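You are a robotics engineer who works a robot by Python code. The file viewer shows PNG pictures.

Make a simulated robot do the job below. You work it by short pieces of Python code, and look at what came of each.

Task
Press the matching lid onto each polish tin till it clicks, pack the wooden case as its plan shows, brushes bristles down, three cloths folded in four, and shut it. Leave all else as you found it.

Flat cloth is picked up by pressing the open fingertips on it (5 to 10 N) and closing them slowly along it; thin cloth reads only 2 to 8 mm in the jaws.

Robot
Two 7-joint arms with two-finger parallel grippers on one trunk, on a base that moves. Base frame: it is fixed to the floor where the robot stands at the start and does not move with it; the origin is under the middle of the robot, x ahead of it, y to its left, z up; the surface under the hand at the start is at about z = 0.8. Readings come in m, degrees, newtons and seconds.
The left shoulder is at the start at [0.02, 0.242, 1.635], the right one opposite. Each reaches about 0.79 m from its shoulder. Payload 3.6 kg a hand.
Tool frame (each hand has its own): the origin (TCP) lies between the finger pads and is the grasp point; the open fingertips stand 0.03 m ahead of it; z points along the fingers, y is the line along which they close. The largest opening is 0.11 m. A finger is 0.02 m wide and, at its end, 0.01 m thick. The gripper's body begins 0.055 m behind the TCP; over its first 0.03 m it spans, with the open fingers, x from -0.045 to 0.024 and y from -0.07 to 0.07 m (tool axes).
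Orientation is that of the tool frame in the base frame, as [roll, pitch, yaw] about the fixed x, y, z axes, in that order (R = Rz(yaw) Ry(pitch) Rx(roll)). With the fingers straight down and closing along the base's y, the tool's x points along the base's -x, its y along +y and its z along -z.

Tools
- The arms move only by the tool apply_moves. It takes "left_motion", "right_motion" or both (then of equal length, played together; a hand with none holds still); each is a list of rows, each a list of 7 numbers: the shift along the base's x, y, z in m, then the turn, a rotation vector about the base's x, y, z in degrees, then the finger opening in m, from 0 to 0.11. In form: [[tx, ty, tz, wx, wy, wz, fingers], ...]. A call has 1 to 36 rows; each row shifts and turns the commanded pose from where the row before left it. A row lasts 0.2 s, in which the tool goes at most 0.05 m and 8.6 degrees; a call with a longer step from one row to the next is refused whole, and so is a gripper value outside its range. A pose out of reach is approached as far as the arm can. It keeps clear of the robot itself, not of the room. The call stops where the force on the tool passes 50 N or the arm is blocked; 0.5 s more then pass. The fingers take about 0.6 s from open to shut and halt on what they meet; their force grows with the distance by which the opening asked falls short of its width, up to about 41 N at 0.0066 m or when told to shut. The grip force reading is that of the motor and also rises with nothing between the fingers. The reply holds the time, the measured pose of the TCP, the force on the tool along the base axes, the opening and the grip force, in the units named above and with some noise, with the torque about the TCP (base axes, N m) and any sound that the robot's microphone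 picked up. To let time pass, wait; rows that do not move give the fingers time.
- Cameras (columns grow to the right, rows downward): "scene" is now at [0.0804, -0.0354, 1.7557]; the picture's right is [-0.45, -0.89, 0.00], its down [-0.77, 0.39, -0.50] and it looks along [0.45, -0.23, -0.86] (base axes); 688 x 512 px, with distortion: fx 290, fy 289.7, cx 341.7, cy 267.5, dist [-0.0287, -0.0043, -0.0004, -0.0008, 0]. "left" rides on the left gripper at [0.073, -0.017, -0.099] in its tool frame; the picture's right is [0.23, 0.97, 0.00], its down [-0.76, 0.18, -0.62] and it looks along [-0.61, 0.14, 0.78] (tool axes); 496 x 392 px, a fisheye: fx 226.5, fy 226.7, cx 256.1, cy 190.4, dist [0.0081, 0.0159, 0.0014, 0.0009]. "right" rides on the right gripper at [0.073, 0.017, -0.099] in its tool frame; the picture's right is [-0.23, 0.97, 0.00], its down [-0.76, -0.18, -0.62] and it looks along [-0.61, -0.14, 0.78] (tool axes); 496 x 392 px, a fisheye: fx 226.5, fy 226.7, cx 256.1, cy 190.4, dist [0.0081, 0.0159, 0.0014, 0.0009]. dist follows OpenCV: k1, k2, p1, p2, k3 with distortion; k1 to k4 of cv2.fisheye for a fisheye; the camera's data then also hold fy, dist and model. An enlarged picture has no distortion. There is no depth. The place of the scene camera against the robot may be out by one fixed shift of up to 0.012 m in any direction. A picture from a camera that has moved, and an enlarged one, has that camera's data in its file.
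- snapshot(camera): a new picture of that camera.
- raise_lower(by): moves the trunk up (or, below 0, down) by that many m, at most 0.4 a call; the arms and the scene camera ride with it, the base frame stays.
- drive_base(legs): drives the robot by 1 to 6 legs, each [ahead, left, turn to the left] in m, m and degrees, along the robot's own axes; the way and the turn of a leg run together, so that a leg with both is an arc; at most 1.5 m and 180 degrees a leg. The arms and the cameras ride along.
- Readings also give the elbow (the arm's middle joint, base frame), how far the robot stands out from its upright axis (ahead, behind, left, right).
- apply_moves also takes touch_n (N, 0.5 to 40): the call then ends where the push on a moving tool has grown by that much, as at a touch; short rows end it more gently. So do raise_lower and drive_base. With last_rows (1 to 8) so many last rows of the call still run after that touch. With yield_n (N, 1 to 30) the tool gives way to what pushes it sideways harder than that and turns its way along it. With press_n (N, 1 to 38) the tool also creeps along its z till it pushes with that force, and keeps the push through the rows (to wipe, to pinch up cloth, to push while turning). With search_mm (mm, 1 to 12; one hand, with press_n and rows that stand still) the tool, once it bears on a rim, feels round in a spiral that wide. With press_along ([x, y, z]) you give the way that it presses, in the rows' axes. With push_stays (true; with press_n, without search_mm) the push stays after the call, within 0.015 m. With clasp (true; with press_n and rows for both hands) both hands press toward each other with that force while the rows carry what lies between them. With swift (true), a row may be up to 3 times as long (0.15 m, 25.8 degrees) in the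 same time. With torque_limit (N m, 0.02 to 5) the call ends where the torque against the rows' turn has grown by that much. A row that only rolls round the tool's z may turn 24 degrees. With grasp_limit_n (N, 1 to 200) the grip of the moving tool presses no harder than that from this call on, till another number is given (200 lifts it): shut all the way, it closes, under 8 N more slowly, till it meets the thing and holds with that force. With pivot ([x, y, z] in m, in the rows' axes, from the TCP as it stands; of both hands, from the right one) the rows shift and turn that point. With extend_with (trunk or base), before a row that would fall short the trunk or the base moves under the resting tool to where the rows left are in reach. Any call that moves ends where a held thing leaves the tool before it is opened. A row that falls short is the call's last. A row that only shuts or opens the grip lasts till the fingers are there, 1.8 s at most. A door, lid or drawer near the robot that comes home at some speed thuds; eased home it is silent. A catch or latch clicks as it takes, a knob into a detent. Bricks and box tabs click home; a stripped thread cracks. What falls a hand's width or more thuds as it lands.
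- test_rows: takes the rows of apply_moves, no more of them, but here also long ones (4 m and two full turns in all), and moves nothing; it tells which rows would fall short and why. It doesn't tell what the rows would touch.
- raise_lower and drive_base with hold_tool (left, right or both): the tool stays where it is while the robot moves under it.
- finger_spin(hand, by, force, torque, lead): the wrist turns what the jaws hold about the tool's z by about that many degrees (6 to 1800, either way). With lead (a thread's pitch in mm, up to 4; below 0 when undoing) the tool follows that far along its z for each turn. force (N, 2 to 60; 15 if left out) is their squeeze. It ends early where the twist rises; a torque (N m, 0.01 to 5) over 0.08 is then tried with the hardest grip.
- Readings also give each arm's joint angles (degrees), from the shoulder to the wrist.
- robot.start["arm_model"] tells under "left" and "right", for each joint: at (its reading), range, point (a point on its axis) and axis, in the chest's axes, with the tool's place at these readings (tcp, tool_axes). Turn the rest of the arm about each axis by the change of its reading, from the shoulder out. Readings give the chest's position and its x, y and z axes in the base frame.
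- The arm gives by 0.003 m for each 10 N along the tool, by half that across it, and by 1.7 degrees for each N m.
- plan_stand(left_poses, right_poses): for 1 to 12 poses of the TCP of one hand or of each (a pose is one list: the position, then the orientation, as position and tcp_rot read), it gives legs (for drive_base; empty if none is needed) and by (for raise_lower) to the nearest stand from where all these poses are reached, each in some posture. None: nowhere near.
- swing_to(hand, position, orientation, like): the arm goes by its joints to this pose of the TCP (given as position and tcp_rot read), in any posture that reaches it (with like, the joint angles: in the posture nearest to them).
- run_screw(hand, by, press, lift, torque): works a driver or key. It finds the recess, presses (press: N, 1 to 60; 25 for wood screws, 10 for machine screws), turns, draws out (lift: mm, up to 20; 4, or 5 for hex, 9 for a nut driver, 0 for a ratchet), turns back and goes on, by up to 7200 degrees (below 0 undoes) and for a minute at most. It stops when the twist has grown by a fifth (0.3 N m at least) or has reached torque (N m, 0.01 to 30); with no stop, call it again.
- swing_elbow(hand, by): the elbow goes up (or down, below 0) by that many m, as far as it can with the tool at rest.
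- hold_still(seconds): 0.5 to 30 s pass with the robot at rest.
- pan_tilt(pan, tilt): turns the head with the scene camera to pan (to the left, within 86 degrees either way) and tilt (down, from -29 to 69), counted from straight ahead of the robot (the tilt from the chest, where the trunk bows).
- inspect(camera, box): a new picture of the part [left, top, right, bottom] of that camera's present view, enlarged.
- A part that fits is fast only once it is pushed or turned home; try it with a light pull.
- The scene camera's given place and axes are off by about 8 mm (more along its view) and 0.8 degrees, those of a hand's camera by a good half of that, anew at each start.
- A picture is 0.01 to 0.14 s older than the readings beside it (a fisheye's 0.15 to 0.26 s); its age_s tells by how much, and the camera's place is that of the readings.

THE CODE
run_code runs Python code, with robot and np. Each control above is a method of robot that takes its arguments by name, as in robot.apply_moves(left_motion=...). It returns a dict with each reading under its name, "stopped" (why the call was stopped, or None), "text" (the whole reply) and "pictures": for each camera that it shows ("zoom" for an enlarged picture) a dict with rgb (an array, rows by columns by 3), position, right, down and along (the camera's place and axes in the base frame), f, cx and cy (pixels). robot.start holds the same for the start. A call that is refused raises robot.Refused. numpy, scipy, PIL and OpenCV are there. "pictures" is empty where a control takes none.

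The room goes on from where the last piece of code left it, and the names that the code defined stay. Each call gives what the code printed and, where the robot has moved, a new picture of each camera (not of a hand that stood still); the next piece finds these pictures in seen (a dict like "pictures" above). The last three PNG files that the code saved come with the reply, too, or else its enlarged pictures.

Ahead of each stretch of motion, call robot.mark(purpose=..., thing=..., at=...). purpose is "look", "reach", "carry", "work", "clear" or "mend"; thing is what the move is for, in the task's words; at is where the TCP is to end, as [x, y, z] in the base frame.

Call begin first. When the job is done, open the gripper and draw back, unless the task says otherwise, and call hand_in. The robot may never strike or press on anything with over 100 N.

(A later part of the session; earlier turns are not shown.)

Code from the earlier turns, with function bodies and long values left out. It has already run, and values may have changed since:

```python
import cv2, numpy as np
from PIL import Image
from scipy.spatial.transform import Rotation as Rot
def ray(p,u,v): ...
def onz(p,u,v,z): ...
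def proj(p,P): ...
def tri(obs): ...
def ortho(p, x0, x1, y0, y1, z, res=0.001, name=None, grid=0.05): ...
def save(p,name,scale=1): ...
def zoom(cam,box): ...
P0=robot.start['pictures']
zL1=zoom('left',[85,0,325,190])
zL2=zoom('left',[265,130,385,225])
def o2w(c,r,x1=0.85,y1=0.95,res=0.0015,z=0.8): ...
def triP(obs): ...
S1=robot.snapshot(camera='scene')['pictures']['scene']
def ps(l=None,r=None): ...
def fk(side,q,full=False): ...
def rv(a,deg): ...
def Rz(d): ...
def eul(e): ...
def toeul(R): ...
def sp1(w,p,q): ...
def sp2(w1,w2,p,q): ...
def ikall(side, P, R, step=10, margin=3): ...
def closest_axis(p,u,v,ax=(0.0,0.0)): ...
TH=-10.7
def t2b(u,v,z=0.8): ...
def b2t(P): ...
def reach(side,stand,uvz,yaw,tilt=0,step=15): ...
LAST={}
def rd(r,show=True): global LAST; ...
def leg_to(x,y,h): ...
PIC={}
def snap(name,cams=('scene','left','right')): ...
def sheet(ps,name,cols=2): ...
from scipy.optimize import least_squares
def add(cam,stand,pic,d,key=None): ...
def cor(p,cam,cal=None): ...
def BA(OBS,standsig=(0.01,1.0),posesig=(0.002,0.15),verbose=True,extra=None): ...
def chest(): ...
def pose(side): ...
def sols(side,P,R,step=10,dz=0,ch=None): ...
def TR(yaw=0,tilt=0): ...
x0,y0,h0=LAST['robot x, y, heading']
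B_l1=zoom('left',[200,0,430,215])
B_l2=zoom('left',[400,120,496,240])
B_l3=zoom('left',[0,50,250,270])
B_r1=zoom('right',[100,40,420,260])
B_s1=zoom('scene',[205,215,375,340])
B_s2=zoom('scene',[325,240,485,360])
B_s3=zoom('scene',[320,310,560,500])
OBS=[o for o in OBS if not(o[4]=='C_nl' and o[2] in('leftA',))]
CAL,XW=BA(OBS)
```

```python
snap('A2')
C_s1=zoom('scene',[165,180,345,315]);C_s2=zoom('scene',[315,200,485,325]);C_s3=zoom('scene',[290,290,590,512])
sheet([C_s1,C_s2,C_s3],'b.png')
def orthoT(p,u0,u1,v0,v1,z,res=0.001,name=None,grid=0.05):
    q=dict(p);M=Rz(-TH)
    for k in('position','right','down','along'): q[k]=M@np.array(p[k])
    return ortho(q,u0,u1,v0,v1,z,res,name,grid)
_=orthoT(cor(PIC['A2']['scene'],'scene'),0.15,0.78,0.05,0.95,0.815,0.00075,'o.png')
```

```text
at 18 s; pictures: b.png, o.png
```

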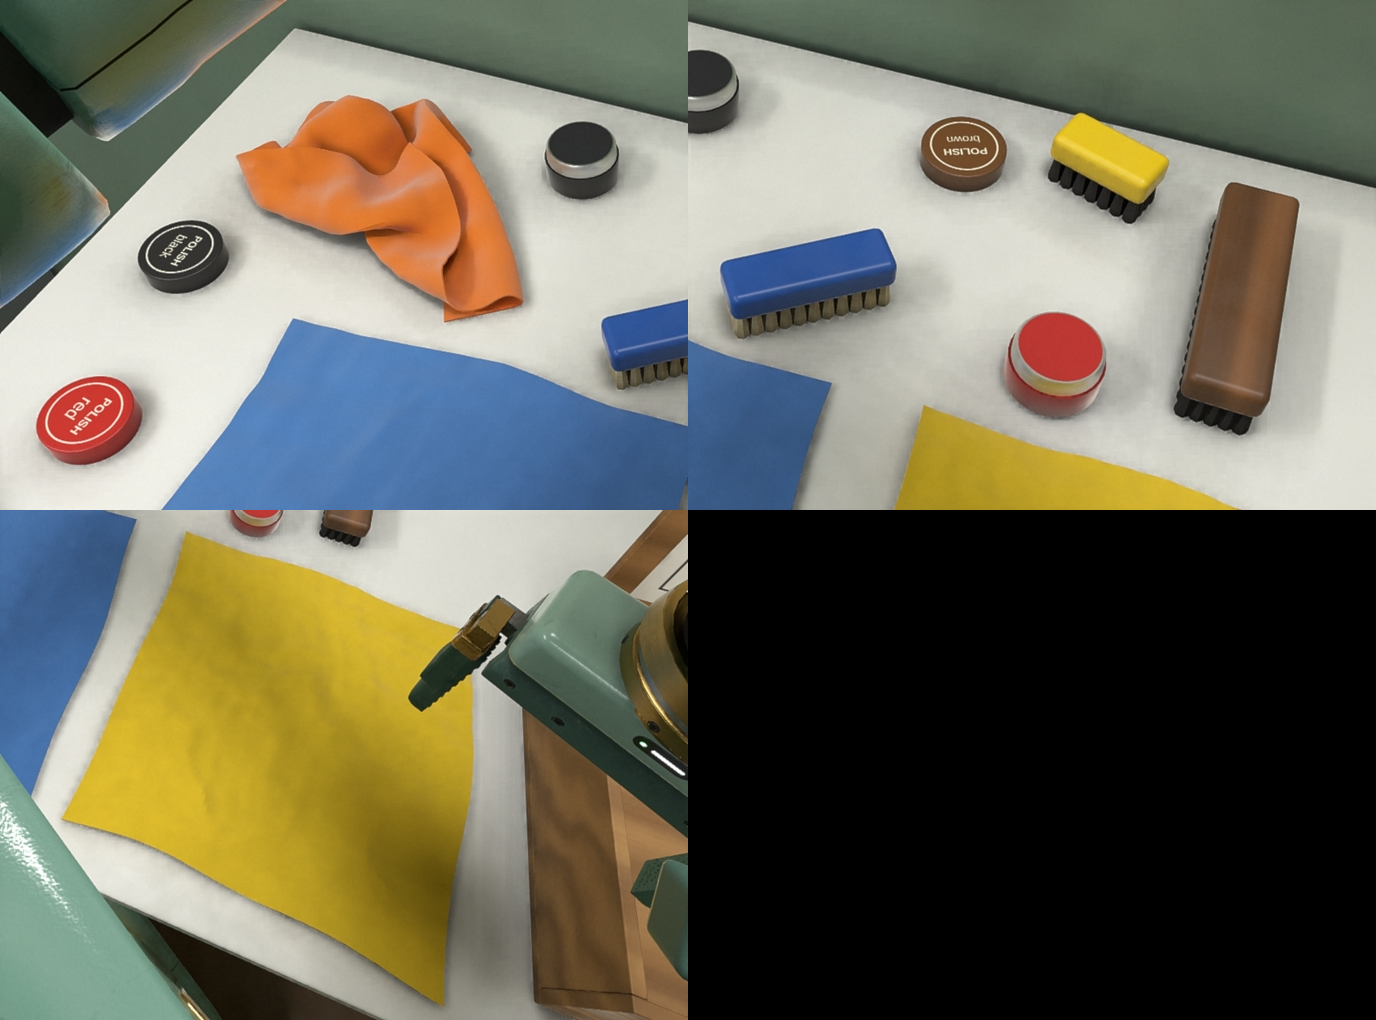

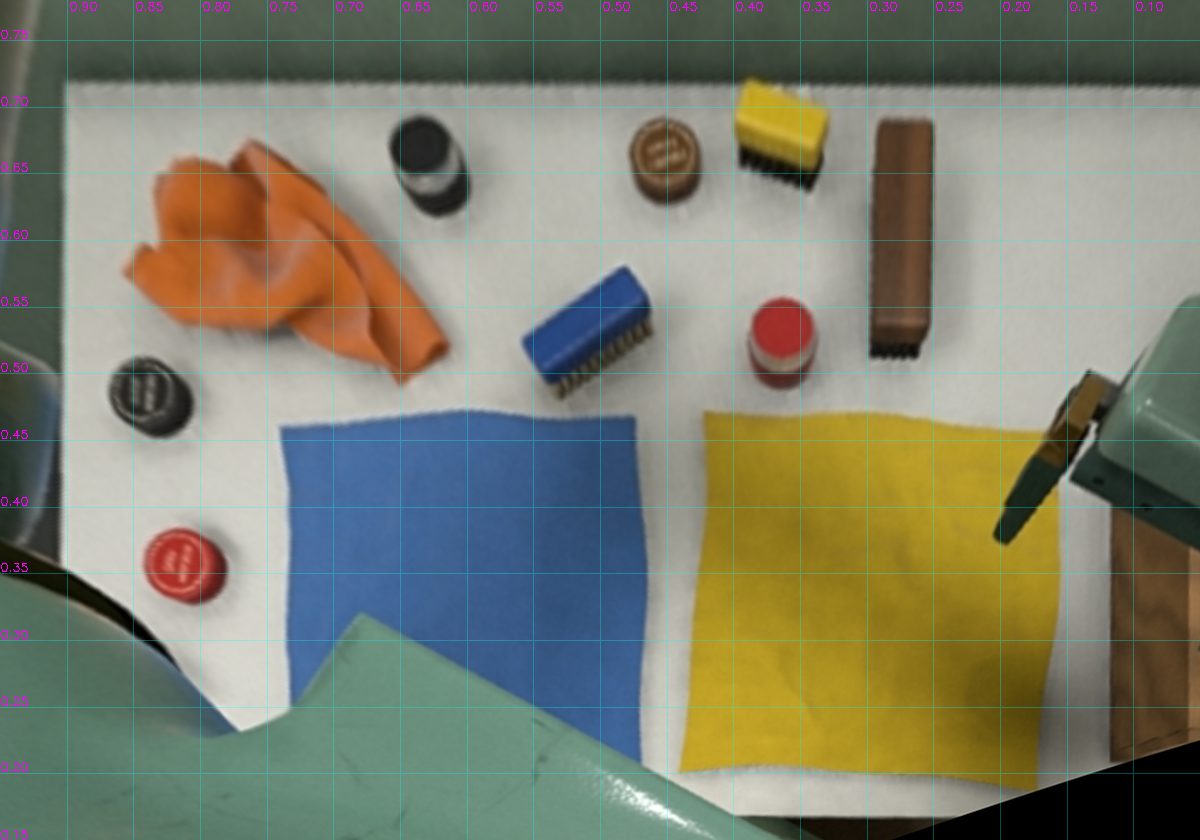

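```python
add('scene','A',C_s1,dict(T_fl=(295,29),B_fl=(293,319),tin_black=(582,139),lid_black=(182,249),lid_red=(85,412)),'sA2')
add('scene','A',C_s2,dict(B_fr=(143,382),Y_fl=(236,406),tin_red=(372,346),lid_brown=(276,146)),'sA2')
add('scene','A',C_s3,dict(Y_fl=(186,23),Y_nl=(63,308),Y_nr=(445,496),B_fr=(137,10)),'sA2')
CAL,XW=BA(OBS)
for n,v in XW.items(): print(n,v,b2t(v))
# overlay of arm model on the scene pictures
def overlay(p,rdg,side,name,scale=2,box=None):
    c0=np.array(rdg['chest position']);Rc=np.array(rdg['chest axes']).T
    P,R,pts,axs=fk(side,rdg[side+'_joint angles'],True);pts=pts@Rc.T+c0;axs=axs@Rc.T;P=Rc@P+c0;R=Rc@R
    im=cv2.resize(p['rgb'],None,fx=scale,fy=scale,interpolation=cv2.INTER_CUBIC);pc=cor(p,'scene')
    def pl(Q,col,closed=False): cv2.polylines(im,[np.round((proj(pc,Q)+.5)*scale).astype(np.int32)],closed,col,1)
    pl(np.vstack([pts[1],pts[3],pts[5],P]),(255,0,0));pl(np.array([pts[5]-0.08*axs[5],pts[5]+0.08*axs[5]]),(0,0,255))
    a=axs[5];e1=np.cross(a,axs[4]);e1/=np.linalg.norm(e1);e2=np.cross(a,e1);t=np.linspace(0,6.283,40)
    for h in(-0.03,0,0.03): pl(pts[5]+h*a+0.05*(np.outer(np.cos(t),e1)+np.outer(np.sin(t),e2)),(255,255,0))
    w=rdg[side+'_width']/2
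    for s in(1,-1): pl(np.array([[-.01,s*w,.03],[.01,s*w,.03],[.01,s*(w+.01),.03],[-.01,s*(w+.01),.03]])@R.T+P,(255,0,255),True)
    if box: im=im[box[1]*scale:box[3]*scale,box[0]*scale:box[2]*scale]
    Image.fromarray(im).save(name)
overlay(S1,PIC['start']['rd'],'left','a.png',4,[380,250,560,420]);overlay(PIC['A0']['scene'],PIC['A0']['rd'],'left','b.png',4,[450,290,660,470]);overlay(P0['scene'],PIC['start']['rd'],'left','c.png',4,[170,170,330,330])
```

```text
scene [0.51 0.19 0.13] [10.5 10.6 19.9]
left [-0.06  0.17  0.2 ] [ 0.1  2.8 -5.8]
right [-0.07  0.07 -0.04] [ 1.5 -1.5  1.9]
stand A [ 1.6 -2.8] 0.03
  pose lA1 [ 0.08 -0.07 -0.03] [ 0.  -0.6  0.8]
  pose left0 [ 0.   -0.01  0.01] [0.4 0.5 0.2]
  pose leftA [-0.04  0.04  0.02] [-0.2  0.4  0.4]
  pose rA1 [0.01 0.   0.04] [-0.4  0.4 -0.8]
  pose right0 [ 0.02 -0.02 -0.03] [-0.   0.2  0.2]
  pose rightA [-0.03  0.02  0.01] [ 0.5  0.1 -0. ]
  pose s00 [-0.02 -0.01 -0.03] [ 0.  -0.4  0.2]
  pose sA1 [-0.01  0.01 -0.01] [ 0.3  0.2 -0.3]
  pose sA2 [ 0.03 -0.   -0.  ] [-0.5 -0.4 -1. ]
  pose scene0 [-0.   -0.    0.04] [-0.5 -0.1  0.7]
  pose sceneA [-0.02 -0.02 -0.01] [ 0.4 -0.1 -0.2]
rms 0.9221965346036135 [('left0', 'B_fr', np.float64(4.8)), ('sA1', 'Y_nl', np.float64(3.3))]
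B_fl [0.5931 0.6403 0.8078] [0.4639 0.7393 0.8078]
B_fr [0.5521 0.3734 0.8071] [0.4731 0.4694 0.8071]
B_nl [0.3249 0.6843 0.8077] [0.1922 0.7328 0.8077]
B_nr [0.2838 0.4176 0.8078] [0.2013 0.463  0.8078]
C_nl [0.2281 0.0647 0.9075] [0.2121 0.1059 0.9075]
C_nr [ 0.148  -0.3496  0.9058] [ 0.2103 -0.3161  0.9058]
S_br [ 0.7294 -0.0685  1.3815] [0.7295 0.0682 1.3815]
S_tl [0.8144 0.344  1.466 ] [0.7364 0.4893 1.466 ]
S_tr [ 0.739  -0.0682  1.4674] [0.7388 0.0702 1.4674]
T_fl [0.8848 0.7537 0.8044] [0.7294 0.9048 0.8044]
T_nl [0.3398 0.8611 0.8048] [0.174  0.9092 0.8048]
T_nr [ 0.1002 -0.3727  0.8045] [ 0.1677 -0.3476  0.8045]
Y_fl [0.5443 0.3228 0.8079] [0.4749 0.4183 0.8079]
Y_fr [0.4796 0.0603 0.8078] [0.4601 0.1483 0.8078]
Y_nl [0.2799 0.3903 0.8079] [0.2025 0.4354 0.8079]
Y_nr [0.2163 0.1282 0.8079] [0.1888 0.1662 0.8079]
lid_black [0.6314 0.7293 0.8168] [0.485  0.8338 0.8168]
lid_brown [0.7332 0.3159 0.8172] [0.6618 0.4465 0.8172]
lid_red [0.5007 0.7272 0.8175] [0.357  0.8075 0.8175]
tin_black [0.753  0.4874 0.8361] [0.6494 0.6187 0.8361]
tin_brown [0.4061 0.7784 0.8311] [0.2545 0.8402 0.8311]
tin_red [0.5779 0.2566 0.8299] [0.5202 0.3594 0.8299]
at 18 s; pictures: a.png, b.png, c.png
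```

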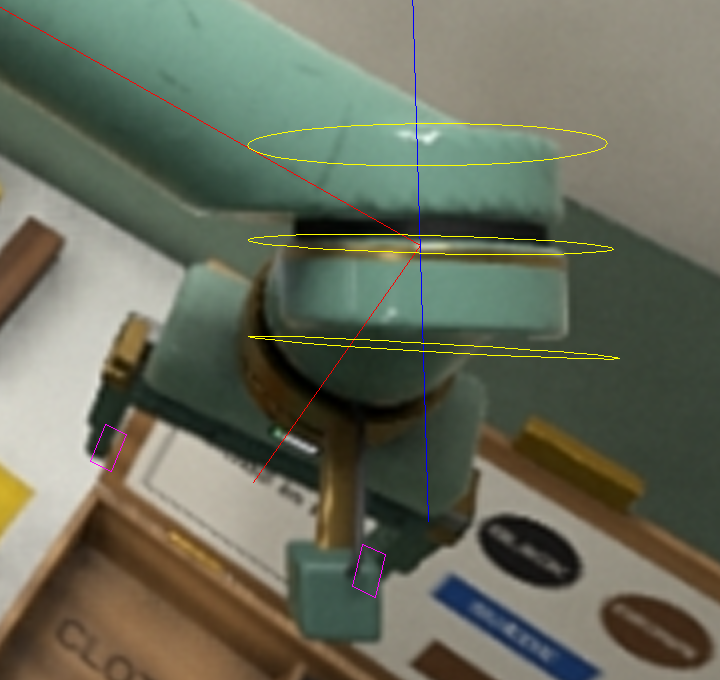

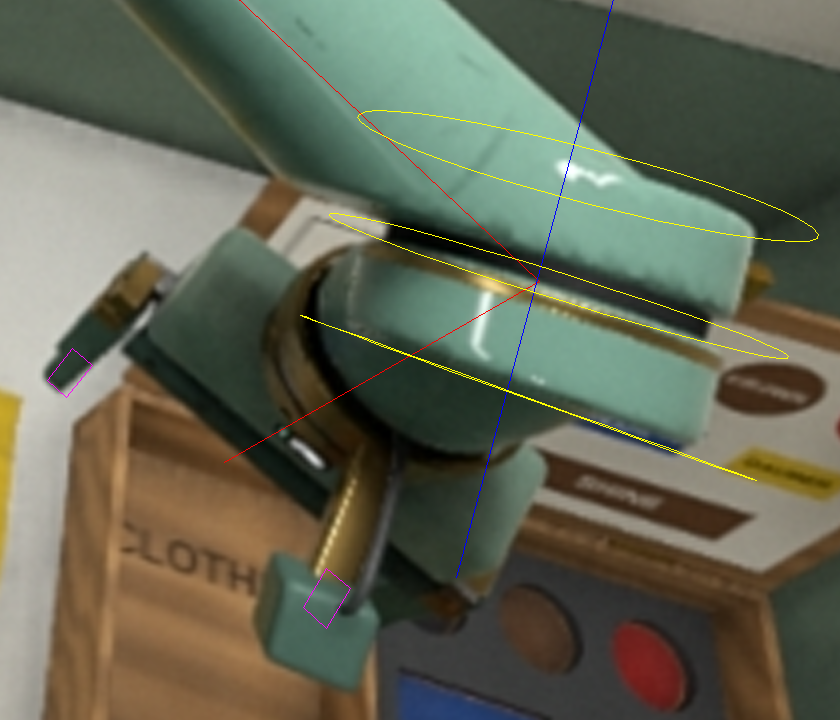

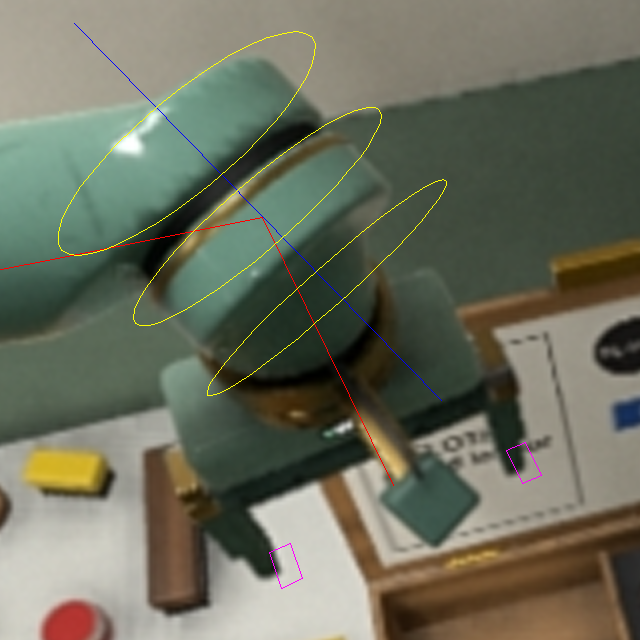

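```python
from scipy.spatial.transform import Slerp
ZT=0.805
def smooth_path(P0_,R0,w0,wps,vmax=0.04,wmax=7.5,rnd=0.04,n=None,ease=True):
    # wps: list of (P,R or None,w or None); returns dense-sampled rows
    Ps=[np.array(P0_,float)];Rs=[R0];Ws=[w0]
    for P,R,w in wps:
        Ps.append(Ps[-1] if P is None else np.array(P,float));Rs.append(Rs[-1] if R is None else R);Ws.append(Ws[-1] if w is None else w)
    Ps=np.array(Ps);seg=np.linalg.norm(np.diff(Ps,axis=0),axis=1)
    ang=np.array([np.degrees(Rot.from_matrix(Rs[i+1]@Rs[i].T).magnitude()) for i in range(len(seg))])
    cost=np.maximum(np.maximum(seg/vmax,ang/wmax),1e-3);T=np.r_[0,np.cumsum(cost)]
    sl=Slerp(T,Rot.from_matrix(np.array(Rs)))
    def pos(t):
        p=np.array([np.interp(t,T,Ps[:,k]) for k in range(3)])
        for i in range(1,len(Ps)-1):
            if seg[i-1]<1e-6 or seg[i]<1e-6: continue
            r=min(rnd,seg[i-1]/2,seg[i]/2);ta=T[i]-cost[i-1]*r/seg[i-1];tb=T[i]+cost[i]*r/seg[i]
            if r>0 and ta<t<tb:
                a=Ps[i]+(Ps[i-1]-Ps[i])*r/seg[i-1];b=Ps[i]+(Ps[i+1]-Ps[i])*r/seg[i]
                s=0.5*(t-ta)/(T[i]-ta) if t<T[i] else 0.5+0.5*(t-T[i])/(tb-T[i])
                p=(1-s)**2*a+2*s*(1-s)*Ps[i]+s*s*b
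        return p
    N=n or max(1,int(np.ceil(T[-1]+(1.2 if ease else 0))))
    wt=np.ones(N)
    if ease and N>=3: wt[0]=0.5;wt[-1]=0.35
    if ease and N>=7: wt[-2]=0.8
    ts=np.minimum(np.cumsum(wt)/wt.sum()*T[-1],T[-1]);rows=[];p0=Ps[0];r0=Rs[0]
    for t in ts:
        p=pos(t);r=sl([t]).as_matrix()[0]
        rows.append([*(p-p0),*np.degrees(Rot.from_matrix(r@r0.T).as_rotvec()),float(np.clip(np.interp(t,T,Ws),0,0.11))]);p0=p;r0=r
    return [[float(x) for x in r] for r in rows]
WCMD={'left':0.11,'right':0.11}
def rows_to(side,wps,**k):
    P,R=pose(side);return smooth_path(P,R,WCMD[side],wps,**k)
def brief(r,sides=('left','right')):
    for s in sides:
        if s+'_position' not in r: continue
        e=toeul(Rz(-TH)@eul(r[s+'_tcp_rot']))
        print(s,'uvz',b2t(r[s+'_position']),'rpy',((e+[0,180,0])%360-180).round(1),'F',b2t(r[s+'_ft_force']).round(1),'T',b2t(r[s+'_ft_torque']).round(2),'w',r[s+'_width'],'grip',r[s+'_finger_force'],'\n    q',r[s+'_joint angles'],'elbow',b2t(r[s+'_elbow']).round(3))
    known=('clock','left_','right_','trunk travel','robot x','stands out','chest ','head pan')
    ex=[l for l in r['text'].split('\n') if not l.startswith(known)]
    print('t',r.get('clock'),'stopped:',r['stopped'],ex)
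def run(left=None,right=None,**k):
    kw=dict(k)
    if left is not None: kw['left_motion']=left
    if right is not None: kw['right_motion']=right
    r=robot.apply_moves(**kw);rd(r,False)
    for s,m in(('left',left),('right',right)):
        if m is not None: WCMD[s]=m[-1][6]
    brief(r,[s for s,m in(('left',left),('right',right)) if m is not None]);return r
def test(left=None,right=None):
    kw={}
    if left is not None: kw['left_motion']=left
    if right is not None: kw['right_motion']=right
    t=robot.test_rows(**kw)['text'];print('TEST:',t);return 'short' not in t
def show(side,u,v,z,yaw,tilt=0,step=15,**k):
    s=[x for x in sols(side,t2b(u,v,z),TR(yaw,tilt),step,**k) if (x[0][5]>0)==(side=='left') and x[0][2]<10]
    print(side,(u,v,z),yaw,tilt)
    for q,e in s: print('   ',q.round(0),b2t(e).round(2))
show('left',0.662,0.4465,0.837,0);show('left',0.649,0.619,0.85,0);show('left',0.649,0.619,0.85,10);show('left',0.2545,0.84,0.85,60)
rw=rows_to('left',[(t2b(0.64,0.4465,0.93),TR(0),0.068)]);print(len(rw));test(left=rw)
rw=rows_to('left',[(t2b(0.64,0.4465,0.93),TR(0),0.068),(t2b(0.662,0.4465,0.837),None,None)]);test(left=rw)
```

```text
left (0.662, 0.4465, 0.837) 0 0
    [ 46.  15.   1.  58. 148. 122. 157.] [0.39 0.54 1.01]
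    [  61.   38.  -60.   58. -146.   97. -167.] [0.44 0.62 1.09]
    [  69.   41.  -78.   58. -130.   88. -161.] [0.45 0.62 1.11]
    [  79.   41.  -98.   58. -114.   78. -156.] [0.46 0.62 1.14]
    [  87.   39. -117.   58.  -97.   69. -154.] [0.47 0.6  1.17]
    [  94.   35. -134.   58.  -80.   60. -154.] [0.47 0.58 1.2 ]
left (0.649, 0.619, 0.85) 0 0
    [  86.   64. -112.   70. -102.   69. -166.] [0.42 0.73 1.19]
    [ 101.   59. -137.   70.  -85.   59. -165.] [0.44 0.71 1.22]
left (0.649, 0.619, 0.85) 10 0
    [  50.   62.  -55.   70. -134.   91. -166.] [0.4  0.74 1.12]
    [  67.   65.  -83.   70. -118.   80. -160.] [0.41 0.74 1.15]
    [  86.   64. -112.   70. -102.   69. -156.] [0.42 0.73 1.19]
    [ 101.   59. -137.   70.  -85.   59. -155.] [0.44 0.71 1.22]
left (0.2545, 0.84, 0.85) 60 0
    [  85.  141. -131.  122. -125.   52. -119.] [0.06 0.86 1.25]
    [  72.  133. -130.  122. -121.   37. -107.] [0.11 0.87 1.29]
    [  56.  125. -126.  122. -122.   23.  -91.] [0.17 0.87 1.32]
    [  35.  118. -116.  122. -147.   10.  -52.] [0.23 0.85 1.33]
    [   8.  114. -100.  122.  131.   12.   36.] [0.29 0.83 1.33]
    [-23. 114. -80. 122. 108.  25.  60.] [0.35 0.8  1.31]
    [-50. 118. -63. 122. 101.  40.  67.] [0.39 0.77 1.28]
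13
TEST: every row is in reach
TEST: every row is in reach
at 18 s; pictures: scene
```

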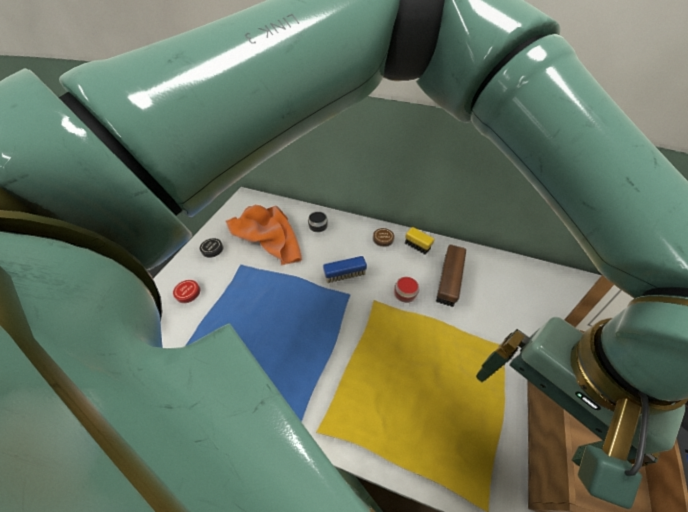

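```python
show('left',0.485,0.834,0.837,55);show('left',0.649,0.619,0.86,15)
W1=[(t2b(0.42,0.50,0.97),TR(10),0.09),(t2b(0.48,0.825,0.92),TR(55),0.072)]
rw=rows_to('left',W1,rnd=0.15);print(len(rw));test(left=rw)
test(left=rows_to('left',W1+[(t2b(0.485,0.834,0.837),None,None),(t2b(0.485,0.834,0.93),None,None),(t2b(0.649,0.619,0.92),TR(15),None),(t2b(0.649,0.619,0.85),TR(15),None)],vmax=0.048,wmax=8.3,ease=False))
```

```text
left (0.485, 0.834, 0.837) 55 0
    [ 146.  126. -143.   90. -147.   98. -148.] [0.2  0.84 1.08]
    [ 134.  118. -144.   90. -132.   85. -139.] [0.21 0.86 1.13]
    [ 119.  110. -141.   90. -118.   72. -131.] [0.24 0.87 1.17]
    [  92.  103. -126.   90. -105.   58. -126.] [0.26 0.86 1.21]
    [  40.  100.  -85.   90.  -89.   45. -124.] [0.3  0.85 1.25]
    [  -8.  104.  -50.   90.  -70.   33. -128.] [0.33 0.82 1.27]
    [ -31.  111.  -38.   90.  -41.   24. -143.] [0.37 0.79 1.29]
    [-57. 128. -38.  90.  38.  26. 155.] [0.43 0.72 1.28]
left (0.649, 0.619, 0.86) 15 0
    [  51.   63.  -54.   71. -134.   93. -161.] [0.4  0.74 1.12]
    [  69.   66.  -83.   71. -118.   82. -155.] [0.41 0.74 1.16]
    [  88.   65. -113.   71. -102.   70. -151.] [0.42 0.73 1.19]
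    [ 103.   60. -139.   71.  -85.   60. -150.] [0.44 0.71 1.22]
19
TEST: every row is in reach
TEST: every row is in reach
at 18 s; pictures: scene
```

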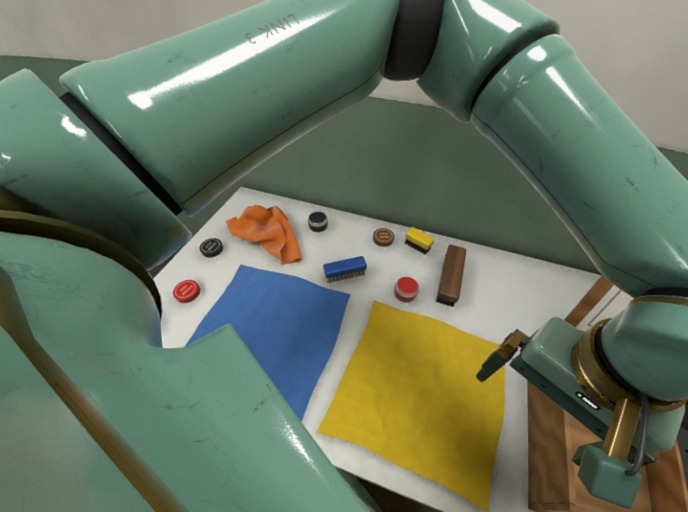

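```python
robot.mark(purpose='reach',thing='black lid',at=t2b(0.485,0.834,0.837).tolist())
W1=[(t2b(0.50,0.50,0.97),TR(5),0.09),(t2b(0.485,0.83,0.915),TR(50),0.072)]
r=run(left=rows_to('left',W1,rnd=0.15))
def zat(cam,P,half,ref=None):
    p=cor(ref or robot.snapshot(camera=cam)['pictures'][cam],cam);u,v=proj(p,P)[0]
    H,W=p['rgb'].shape[:2];hx=half*(W/H if cam=='scene' else 1)
    return zoom(cam,[max(0,u-hx),max(0,v-half),min(W,u+hx),min(H,v+half)])
snap('L1')
D1=zat('left',XW['lid_black'],45)
```

```text
left uvz [0.4852 0.8301 0.9144] rpy [ 0.2 -0.2 49.8] F [ 0.3 -0.4 -0.1] T [0.04 0.03 0.  ] w 0.0709 grip 0.1 
    q [110.7, 114.7, -119.0, 98.8, -124.5, 89.2, -141.8] elbow [0.209 0.874 1.183]
t 22.5 stopped: None ["left joints allow a turn about the tool's z of: [30.0, -340.0]"]
at 23 s; pictures: scene, left, 088_zoom.png
```

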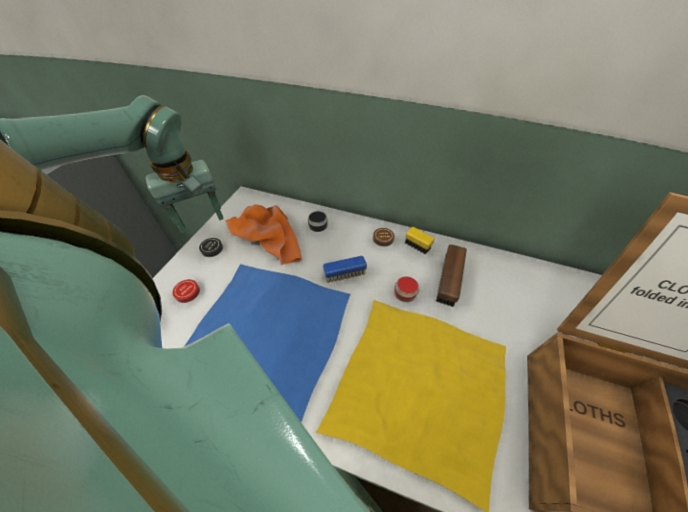

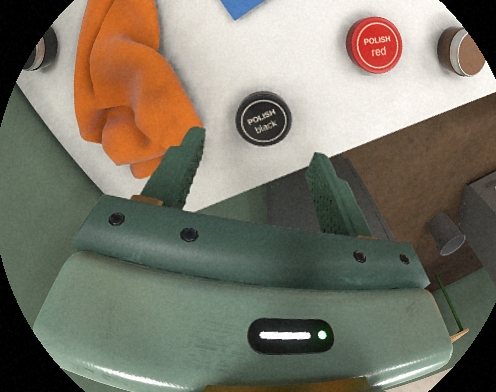

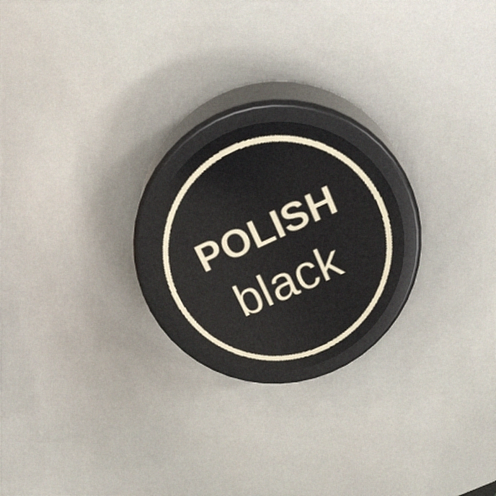

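```python
def circfit(Q):
    A=np.c_[2*Q[:,:2],np.ones(len(Q))];s=np.linalg.lstsq(A,(Q[:,:2]**2).sum(1),rcond=None)[0];return s[:2],np.sqrt(s[2]+s[:2]@s[:2])
def backproj(p,uv,z):
    uv=np.array(uv,float);d=np.c_[(uv[:,0]-p['cx'])/p['f'],(uv[:,1]-p['cy'])/p.get('fy',p['f']),np.ones(len(uv))]@np.stack([p['right'],p['down'],p['along']])
    o=np.array(p['position']);return o+d*((z-o[2])/d[:,2])[:,None]
def radial(p,C,r0,r1,mode,ang=None,chan=None,n=120,it=3,name=None):
    # find a circle edge/ridge on the plane z=C[2]; p: corrected zoom picture
    C=np.array(C,float);img=p['rgb'].astype(np.float32);g=img.mean(2) if chan is None else chan(img);g=cv2.GaussianBlur(g,(0,0),0.8)
    th=np.linspace(0,2*np.pi,n,endpoint=False) if ang is None else np.radians(np.linspace(*ang,n));rs=np.linspace(r0,r1,160)
    for k in range(it):
        Q=C+np.stack([np.outer(np.cos(th),rs),np.outer(np.sin(th),rs),np.zeros((n,160))],2)
        uv=proj(p,Q.reshape(-1,3)).astype(np.float32);pr=cv2.remap(g,uv[:,0].reshape(n,-1),uv[:,1].reshape(n,-1),cv2.INTER_LINEAR)
        pr=cv2.GaussianBlur(pr,(9,1),2)
        sc=pr if mode=='ridge' else (np.gradient(pr,axis=1) if mode=='up' else -np.gradient(pr,axis=1))
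        if mode=='ridge': sc=pr-0.5*(np.roll(pr,14,1)+np.roll(pr,-14,1));sc[:,:14]=-999;sc[:,-14:]=-999
        E=Q[np.arange(n),sc.argmax(1)];best=None;rng=np.random.default_rng(0)
        for _ in range(300):
            c,r=circfit(E[rng.choice(n,3,replace=False)]);m=np.abs(np.linalg.norm(E[:,:2]-c,axis=1)-r)<0.0004
            if best is None or m.sum()>best.sum(): best=m
        c,r=circfit(E[best]);C[:2]=c
    if name:
        im=p['rgb'].copy()
        for q,m in zip(proj(p,E),best): cv2.circle(im,(int(round(q[0])),int(round(q[1]))),1,(0,255,0) if m else (255,0,255),-1)
        Image.fromarray(im).save(name)
    return C,r,int(best.sum()),E[best]
D2=zat('left',XW['lid_red'],42);D3=zat('left',XW['tin_brown'],36)
for nm,D in(('lid_black',D1),('lid_red',D2)):
    C,r_,k,_=radial(cor(D,'left'),XW[nm],0.013,0.025,'ridge');print(nm,b2t(C),r_,k,b2t(XW[nm]))
for nm,D in(('lid_black',C_s1),('lid_red',C_s1),('lid_brown',C_s2)):
    C,r_,k,_=radial(cor(D,'scene'),XW[nm],0.013,0.025,'ridge');print('scene',nm,b2t(C),r_,k)
F1=zoom('left',[165,110,225,170]);F2=zoom('left',[295,140,355,200])
def toolpts(side,Q):
    P,R=pose(side);return np.array(Q,float)@R.T+P
def drawtips(p,side,w):
    im=p['rgb'].copy();pc=cor(p,side)
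    for s in(1,-1):
        cv2.polylines(im,[np.round(proj(pc,toolpts(side,[[-.01,s*w/2,.0],[-.01,s*w/2,.03],[.01,s*w/2,.03],[.01,s*w/2,.0]]))).astype(np.int32)],False,(255,0,255),1)
        cv2.polylines(im,[np.round(proj(pc,toolpts(side,[[0,s*w/2,.0],[0,s*w/2,.03]]))).astype(np.int32)],False,(0,255,255),1)
    return im
def gam(im,g=0.6): return (255*(im/255.)**g).astype(np.uint8)
sheet([gam(drawtips(F1,'left',0.0709)),gam(drawtips(F2,'left',0.0709)),D2,D3],'a.png')
```

```text
lid_black [0.4789 0.834  0.8168] 0.02088619987490221 120 [0.485  0.8338 0.8168]
lid_red [0.351  0.807  0.8175] 0.020781196944155138 120 [0.357  0.8075 0.8175]
scene lid_black [0.4838 0.8382 0.8168] 0.020727946111474868 120
scene lid_red [0.3559 0.8114 0.8175] 0.02071012705358854 120
scene lid_brown [0.661  0.449  0.8172] 0.02068505632825556 120
at 23 s; pictures: a.png
```

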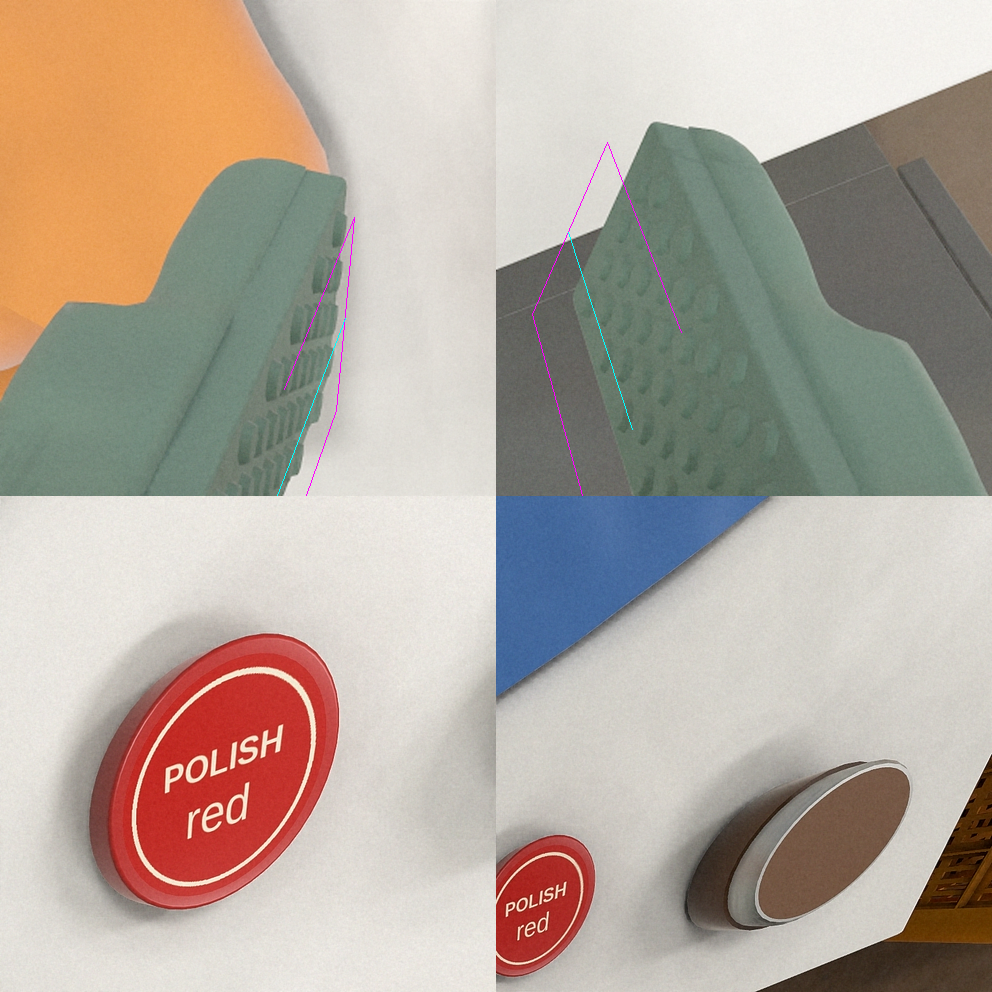

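```python
TOBS=[]
def addtool(side,pic,rdg,items):
    P=np.array(rdg[side+'_position']);R=eul(rdg[side+'_tcp_rot']);w=rdg[side+'_width']
    M=np.stack([pic['right'],pic['down'],pic['along']],1);U,_,Vt=np.linalg.svd(M);M=U@Vt
    for sx,sy,u,v in items: TOBS.append((side,R.T@(np.array(pic['position'])-P),R.T@M,M.T@ray(pic,u,v),sx,sy,w,min(pic['f'],1200)))
addtool('left',F1,LAST,[(1,-1,346,180)]);addtool('left',F2,LAST,[(1,1,159,122),(-1,1,77,295)])
addtool('left',zL2,PIC['start']['rd'],[(1,1,281,184),(-1,1,239,268)])
G1=zoom('right',[135,145,195,205]);G2=zoom('right',[320,108,380,168])
E1=zat('left',XW['B_fl'],30);E2=zat('left',XW['tin_black'],30)
sheet([gam(G1),gam(G2),E1,E2],'a.png')
save(gam(zL1['rgb'][330:450,200:320]),'b.png',4)
print(TOBS[0][1],TOBS[3][1])
```

```text
Traceback (most recent call last):
  File "code28", line 11, in <module>
    sheet([gam(G1),gam(G2),E1,E2],'a.png')
           ~~~^^^^
  File "code27", line 41, in gam
    def gam(im,g=0.6): return (255*(im/255.)**g).astype(np.uint8)
                                    ~~^~~~~
TypeError: unsupported operand type(s) for /: 'dict' and 'float'
at 23 s; pictures: 097_zoom.png, 099_zoom.png, 101_zoom.png
```

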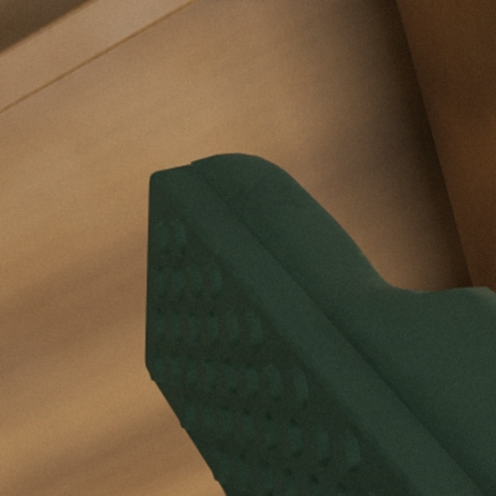

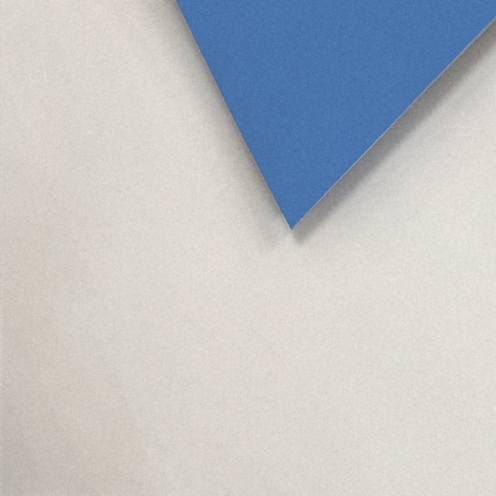

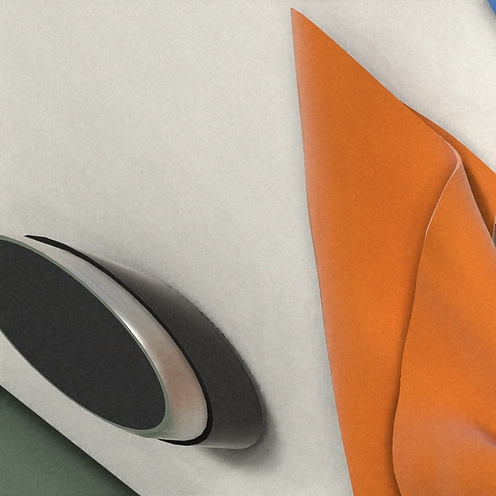

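```python
def gam(im,g=0.6):
    im=im['rgb'] if isinstance(im,dict) else im
    return (255*(im/255.)**g).astype(np.uint8)
sheet([gam(G1),gam(G2)],'a.png')
save(gam(zL1['rgb'][330:450,200:320]),'b.png',4)
print(TOBS[0][1],TOBS[3][1])
```

```text
[ 0.0742 -0.018  -0.0986] [ 0.0734 -0.0178 -0.0989]
at 23 s; pictures: a.png, b.png
```

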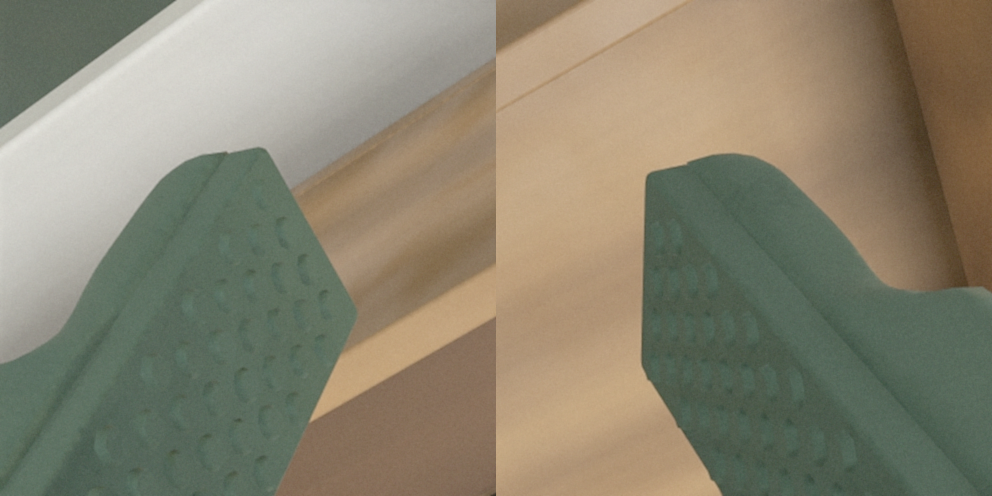

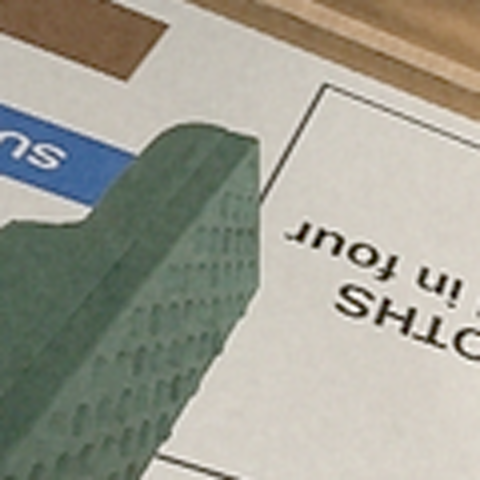

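```python
def Mof(p):
    M=np.stack([p['right'],p['down'],p['along']],1);U,_,Vt=np.linalg.svd(M);return U@Vt
NOM={}
for sd in('left','right'):
    ts=[];Ms=[]
    for k in('start','A0','A2'):
        g=PIC[k]['rd'];R=eul(g[sd+'_tcp_rot']);ts.append(R.T@(PIC[k][sd]['position']-np.array(g[sd+'_position'])));Ms.append(R.T@Mof(PIC[k][sd]))
    print(np.array(ts));NOM[sd]=(ts[0],Rot.from_matrix([Ms[0],Ms[2]]).mean().as_matrix())
def toolof(p,side):
    R=Mof(p)@NOM[side][1].T;return np.array(p['position'])-R@NOM[side][0],R
TOBS=[]
def addtool(side,pic,w,items):
    for sx,sy,u,v in items: TOBS.append((side,Mof(pic).T@ray(pic,u,v),sx,sy,w,min(pic['f'],1000)))
addtool('left',F1,0.0709,[(1,-1,347,179)]);addtool('left',F2,0.0709,[(1,1,158,120),(-1,1,75,295)])
addtool('left',zL2,0.1099,[(1,1,281,183),(-1,1,238,268)]);addtool('left',zL1,0.1099,[(1,-1,264.5,364),(-1,-1,264.3,401.5)])
addtool('right',G1,0.1099,[(1,-1,264,146),(-1,-1,358,314)]);addtool('right',G2,0.1099,[(1,1,150,172),(-1,1,145,367)])
def extra(X,c):
    out=[]
    dl=X['FING']   # (half width, pad offset, tip z)
    for side,d,sx,sy,w,F in TOBS:
        cc=c[1 if side=='left' else 2];t,M=NOM[side];o=t+M@cc[3:];dd=M@Rot.from_rotvec(cc[:3]).apply(d)
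        Q=np.array([sx*dl[0],sy*(w/2+dl[1]),dl[2]])-o;out+=list((Q/np.linalg.norm(Q)-dd)*F/1.5)
    out+=[(dl[0]-0.01)/0.001,(dl[1]-0.0005)/0.0005,(dl[2]-0.03)/0.0007]
    return np.array(out)
def BA(OBS,standsig=(0.005,0.3),posesig=(0.002,0.15),verbose=True,zt=None):
    names=sorted({o[4] for o in OBS});stands=sorted({o[1] for o in OBS}-{'0'});keys=sorted({o[2] for o in OBS})
    X0=[XW[n] if n in XW else (tri([(o[3],o[5],o[6]) for o in OBS if o[4]==n])[0] if len({o[2] for o in OBS if o[4]==n})>1 else [onz(o[3],o[5],o[6],0.8) for o in OBS if o[4]==n][0]) for n in names]
    names=names+['FING'];X0.append([.01,.0005,.03])
    cams=['scene','left','right'];n1=18;n2=n1+3*len(stands);n3=n2+6*len(keys)
    Ms=np.array([Mof(o[3]) for o in OBS]);D=np.array([M.T@ray(o[3],o[5],o[6]) for M,o in zip(Ms,OBS)]);O=np.array([o[3]['position'] for o in OBS]);F=np.array([min(o[3]['f'],900) for o in OBS])
    ci=np.array([cams.index(o[0]) for o in OBS]);si=np.array([stands.index(o[1])+1 if o[1]!='0' else 0 for o in OBS]);ki=np.array([keys.index(o[2]) for o in OBS]);ni=np.array([names.index(o[4]) for o in OBS])
    ks=np.array([[np.radians(posesig[1])]*3+[posesig[0]]*3 if k[0]!='s' else [np.radians(0.08)]*3+[0.001]*3 for k in keys])
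    def f(x,raw=False):
        c=x[:n1].reshape(3,6);s=np.vstack([np.zeros(3),x[n1:n2].reshape(-1,3)]);k=x[n2:n3].reshape(-1,6);X=x[n3:].reshape(-1,3)
        d=np.einsum('nij,nj->ni',Ms,Rot.from_rotvec(c[ci,:3]).apply(D));o=O+np.einsum('nij,nj->ni',Ms,c[ci,3:])
        d=Rot.from_rotvec(k[ki,:3]).apply(d);o=o+k[ki,3:]
        Rs=Rot.from_rotvec(np.outer(s[si,2],[0,0,1]));ctr=np.array([0.06,0.37,0])
        d=Rs.apply(d);o=Rs.apply(o-ctr)+ctr+np.c_[s[si,:2],np.zeros(len(si))]
        w=X[ni]-o;w/=np.linalg.norm(w,axis=1)[:,None];e=(w-d)*F[:,None]
        if raw: return np.linalg.norm(e,axis=1)
        pri=[(c/np.array([[np.radians(.6)]*3+[.008,.008,.012],[np.radians(.35)]*3+[.003,.003,.005],[np.radians(.35)]*3+[.003,.003,.005]])).ravel(),
             (s[1:]/np.array([standsig[0]]*2+[np.radians(standsig[1])])).ravel(),(k/ks).ravel()]
        tz=[X[i,2] for i,n in enumerate(names) if n[:2]=='T_'];cz=[X[i,2] for i,n in enumerate(names) if n[:2] in('Y_','B_')]
        pri+=[(np.array(tz)-np.mean(cz)+0.003)/0.0015,(np.array(cz)-np.mean(cz))/0.001,extra(dict(zip(names,X)),c)]
        if zt: pri.append([(np.mean(tz)-zt)/0.002])
        return np.concatenate([e.ravel()/1.2]+pri)
    sol=least_squares(f,np.r_[np.zeros(n3),np.ravel(X0)],loss='soft_l1',f_scale=2,x_scale='jac');x=sol.x
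    c=x[:n1].reshape(3,6);X=dict(zip(names,x[n3:].reshape(-1,3)));e=f(x,True)
    if verbose:
        for i,n in enumerate(cams): print(n,np.degrees(c[i,:3]).round(2),(c[i,3:]*1000).round(1))
        for i,n in enumerate(stands): s=x[n1+3*i:n1+3*i+3];print('stand',n,(s[:2]*1000).round(1),np.degrees(s[2]).round(2))
        for i,n in enumerate(keys): s=x[n2+6*i:n2+6*i+6];print('  pose',n,np.degrees(s[:3]).round(2),(s[3:]*1000).round(1))
        print('rms',np.sqrt(np.mean(e**2)),[(o[2],o[4],round(a,1)) for o,a in zip(OBS,e) if a>3]);print('finger',X['FING'],np.abs(extra(X,c)).max())
    return dict(zip(cams,c)),X
def addring(cam,stand,pic,nm,key):
    pc=cor(pic,cam);C,r_,k,_=radial(pc,XW[nm],0.013,0.025,'ridge');add(cam,stand,pic,{nm:tuple(proj(pc,C)[0])},key)
addring('left','A',D1,'lid_black','lL1');addring('left','A',D2,'lid_red','lL1');add('left','A',E1,dict(B_fl=(292,229)),'lL1')
pc=cor(D3,'left');C,r_,k,_=radial(pc,XW['tin_brown'],0.012,0.026,'up',chan=lambda im:im[...,2],name='a.png');print('brown tin polish',b2t(C),r_,k);add('left','A',D3,dict(tin_brown=tuple(proj(pc,C)[0])),'lL1')
CAL,XW=BA(OBS)
for n,v in XW.items(): print(n,b2t(v))
for nm,D in(('lid_black',D1),('lid_red',D2)):
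    C,r_,k,_=radial(cor(D,'left'),XW[nm],0.013,0.025,'ridge');print(nm,b2t(C),r_,k)
```

```text
[[ 0.0734 -0.0178 -0.0989]
 [ 0.0729 -0.0182 -0.0988]
 [ 0.0727 -0.0182 -0.0987]]
[[ 0.0731  0.0175 -0.0981]
 [ 0.073   0.0176 -0.0981]
 [ 0.0731  0.0177 -0.0982]]
brown tin polish [0.2461 0.8384 0.8311] 0.02238857204392433 116
scene [ 0.6  -0.04 -0.13] [14.2 13.1 23.8]
left [-0.06  0.38 -0.04] [-1.9  3.4  0.3]
right [-0.07  0.26 -0.29] [2.3 1.  8.8]
stand A [ 1.5 -0.7] 0.0
  pose lA1 [ 0.09 -0.08 -0.01] [ 0.2 -0.1  0.9]
  pose lL1 [-0.01  0.01 -0.04] [ 0.3 -0.8 -0.1]
  pose left0 [ 0.01 -0.01  0.  ] [0.2 0.4 0.3]
  pose leftA [-0.02  0.03  0.04] [-0.1  0.7  0.7]
  pose rA1 [0.02 0.01 0.04] [-0.7  0.5 -1. ]
  pose right0 [ 0.01 -0.01 -0.02] [-0.2  0.1  0.2]
  pose rightA [-0.01  0.02  0.03] [ 0.6  0.3 -0.2]
  pose s00 [-0.01 -0.02 -0.01] [ 0.1 -0.1  0.2]
  pose sA1 [-0.01  0.01  0.  ] [ 0.   0.  -0.1]
  pose sA2 [0.01 0.02 0.  ] [-0.2  0.  -0.5]
  pose scene0 [ 0.01 -0.    0.01] [-0.1  0.   0.2]
  pose sceneA [-0.02 -0.01 -0.01] [ 0.1 -0.2  0. ]
rms 0.91890181427382 [('left0', 'B_fr', np.float64(4.8)), ('sA1', 'Y_nl', np.float64(3.4))]
finger [0.0097 0.0009 0.0299] 1.16991751008981
B_fl [0.4646 0.741  0.8033]
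B_fr [0.475  0.4708 0.8026]
B_nl [0.1924 0.7327 0.8032]
B_nr [0.203  0.4628 0.8033]
C_nl [0.216  0.1055 0.9035]
C_nr [ 0.2164 -0.3166  0.9014]
S_br [0.7334 0.07   1.3765]
S_tl [0.7383 0.4918 1.4619]
S_tr [0.7426 0.0721 1.4627]
T_fl [0.7295 0.9085 0.8   ]
T_nl [0.1733 0.9092 0.8003]
T_nr [ 0.1739 -0.3484  0.8   ]
Y_fl [0.4771 0.4196 0.8035]
Y_fr [0.4637 0.1494 0.8033]
Y_nl [0.2044 0.4352 0.8034]
Y_nr [0.1921 0.1657 0.8034]
lid_black [0.484  0.8353 0.8136]
lid_brown [0.664  0.4489 0.8129]
lid_red [0.3567 0.8081 0.8136]
tin_black [0.6507 0.6213 0.8318]
tin_brown [0.2538 0.8382 0.8291]
tin_red [0.5226 0.3609 0.8256]
FING [0.0094 0.0027 0.0299]
lid_black [0.482  0.8366 0.8136] 0.02075726285146007 120
lid_red [0.3547 0.8092 0.8136] 0.02073211862906941 120
at 23 s; pictures: a.png
```

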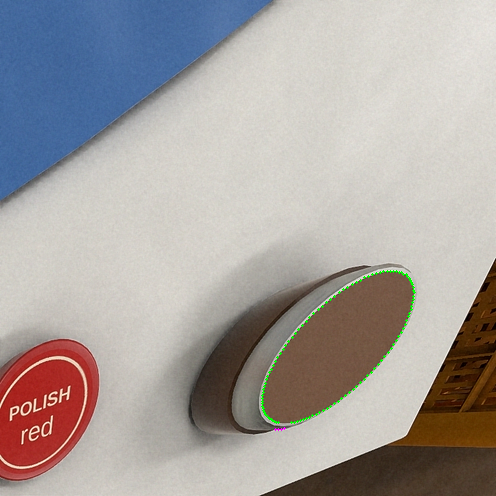

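```python
ZT=0.800;RR_=0.02075
def ring3d(side,P,half=70,name=None):
    D=zat(side,P,half);pc=cor(D,side);C=np.array(P,float)
    for _ in range(3):
        C,r_,k,E=radial(pc,C,0.015,0.0245,'ridge',name=name,it=2)
        o=pc['position'];C=o+(C-o)*RR_/r_
    Pt,Rt=toolof(D,side);return C,Rt.T@(C-Pt),k,D
r=run(left=rows_to('left',[(t2b(0.482,0.8366,0.875),TR(50),0.072),(t2b(0.482,0.8366,0.838),None,None)],vmax=0.03))
C,Ct,k,D=ring3d('left',t2b(0.482,0.8366,0.8136),name='a.png');print(b2t(C),Ct,k)
```

```text
left uvz [0.4818 0.8367 0.8369] rpy [-0.4  0.  50.3] F [-0.   0.2  0.1] T [-0.02  0.01  0.01] w 0.0709 grip 0.1 
    q [115.1, 109.7, -137.6, 91.0, -117.6, 71.1, -135.4] elbow [0.235 0.867 1.174]
t 23.7 stopped: None ["left joints allow a turn about the tool's z of: [40.0, -330.0]"]
[0.4812 0.8366 0.8108] [-0.0003 -0.      0.0261] 120
at 24 s; pictures: scene, left, a.png
```

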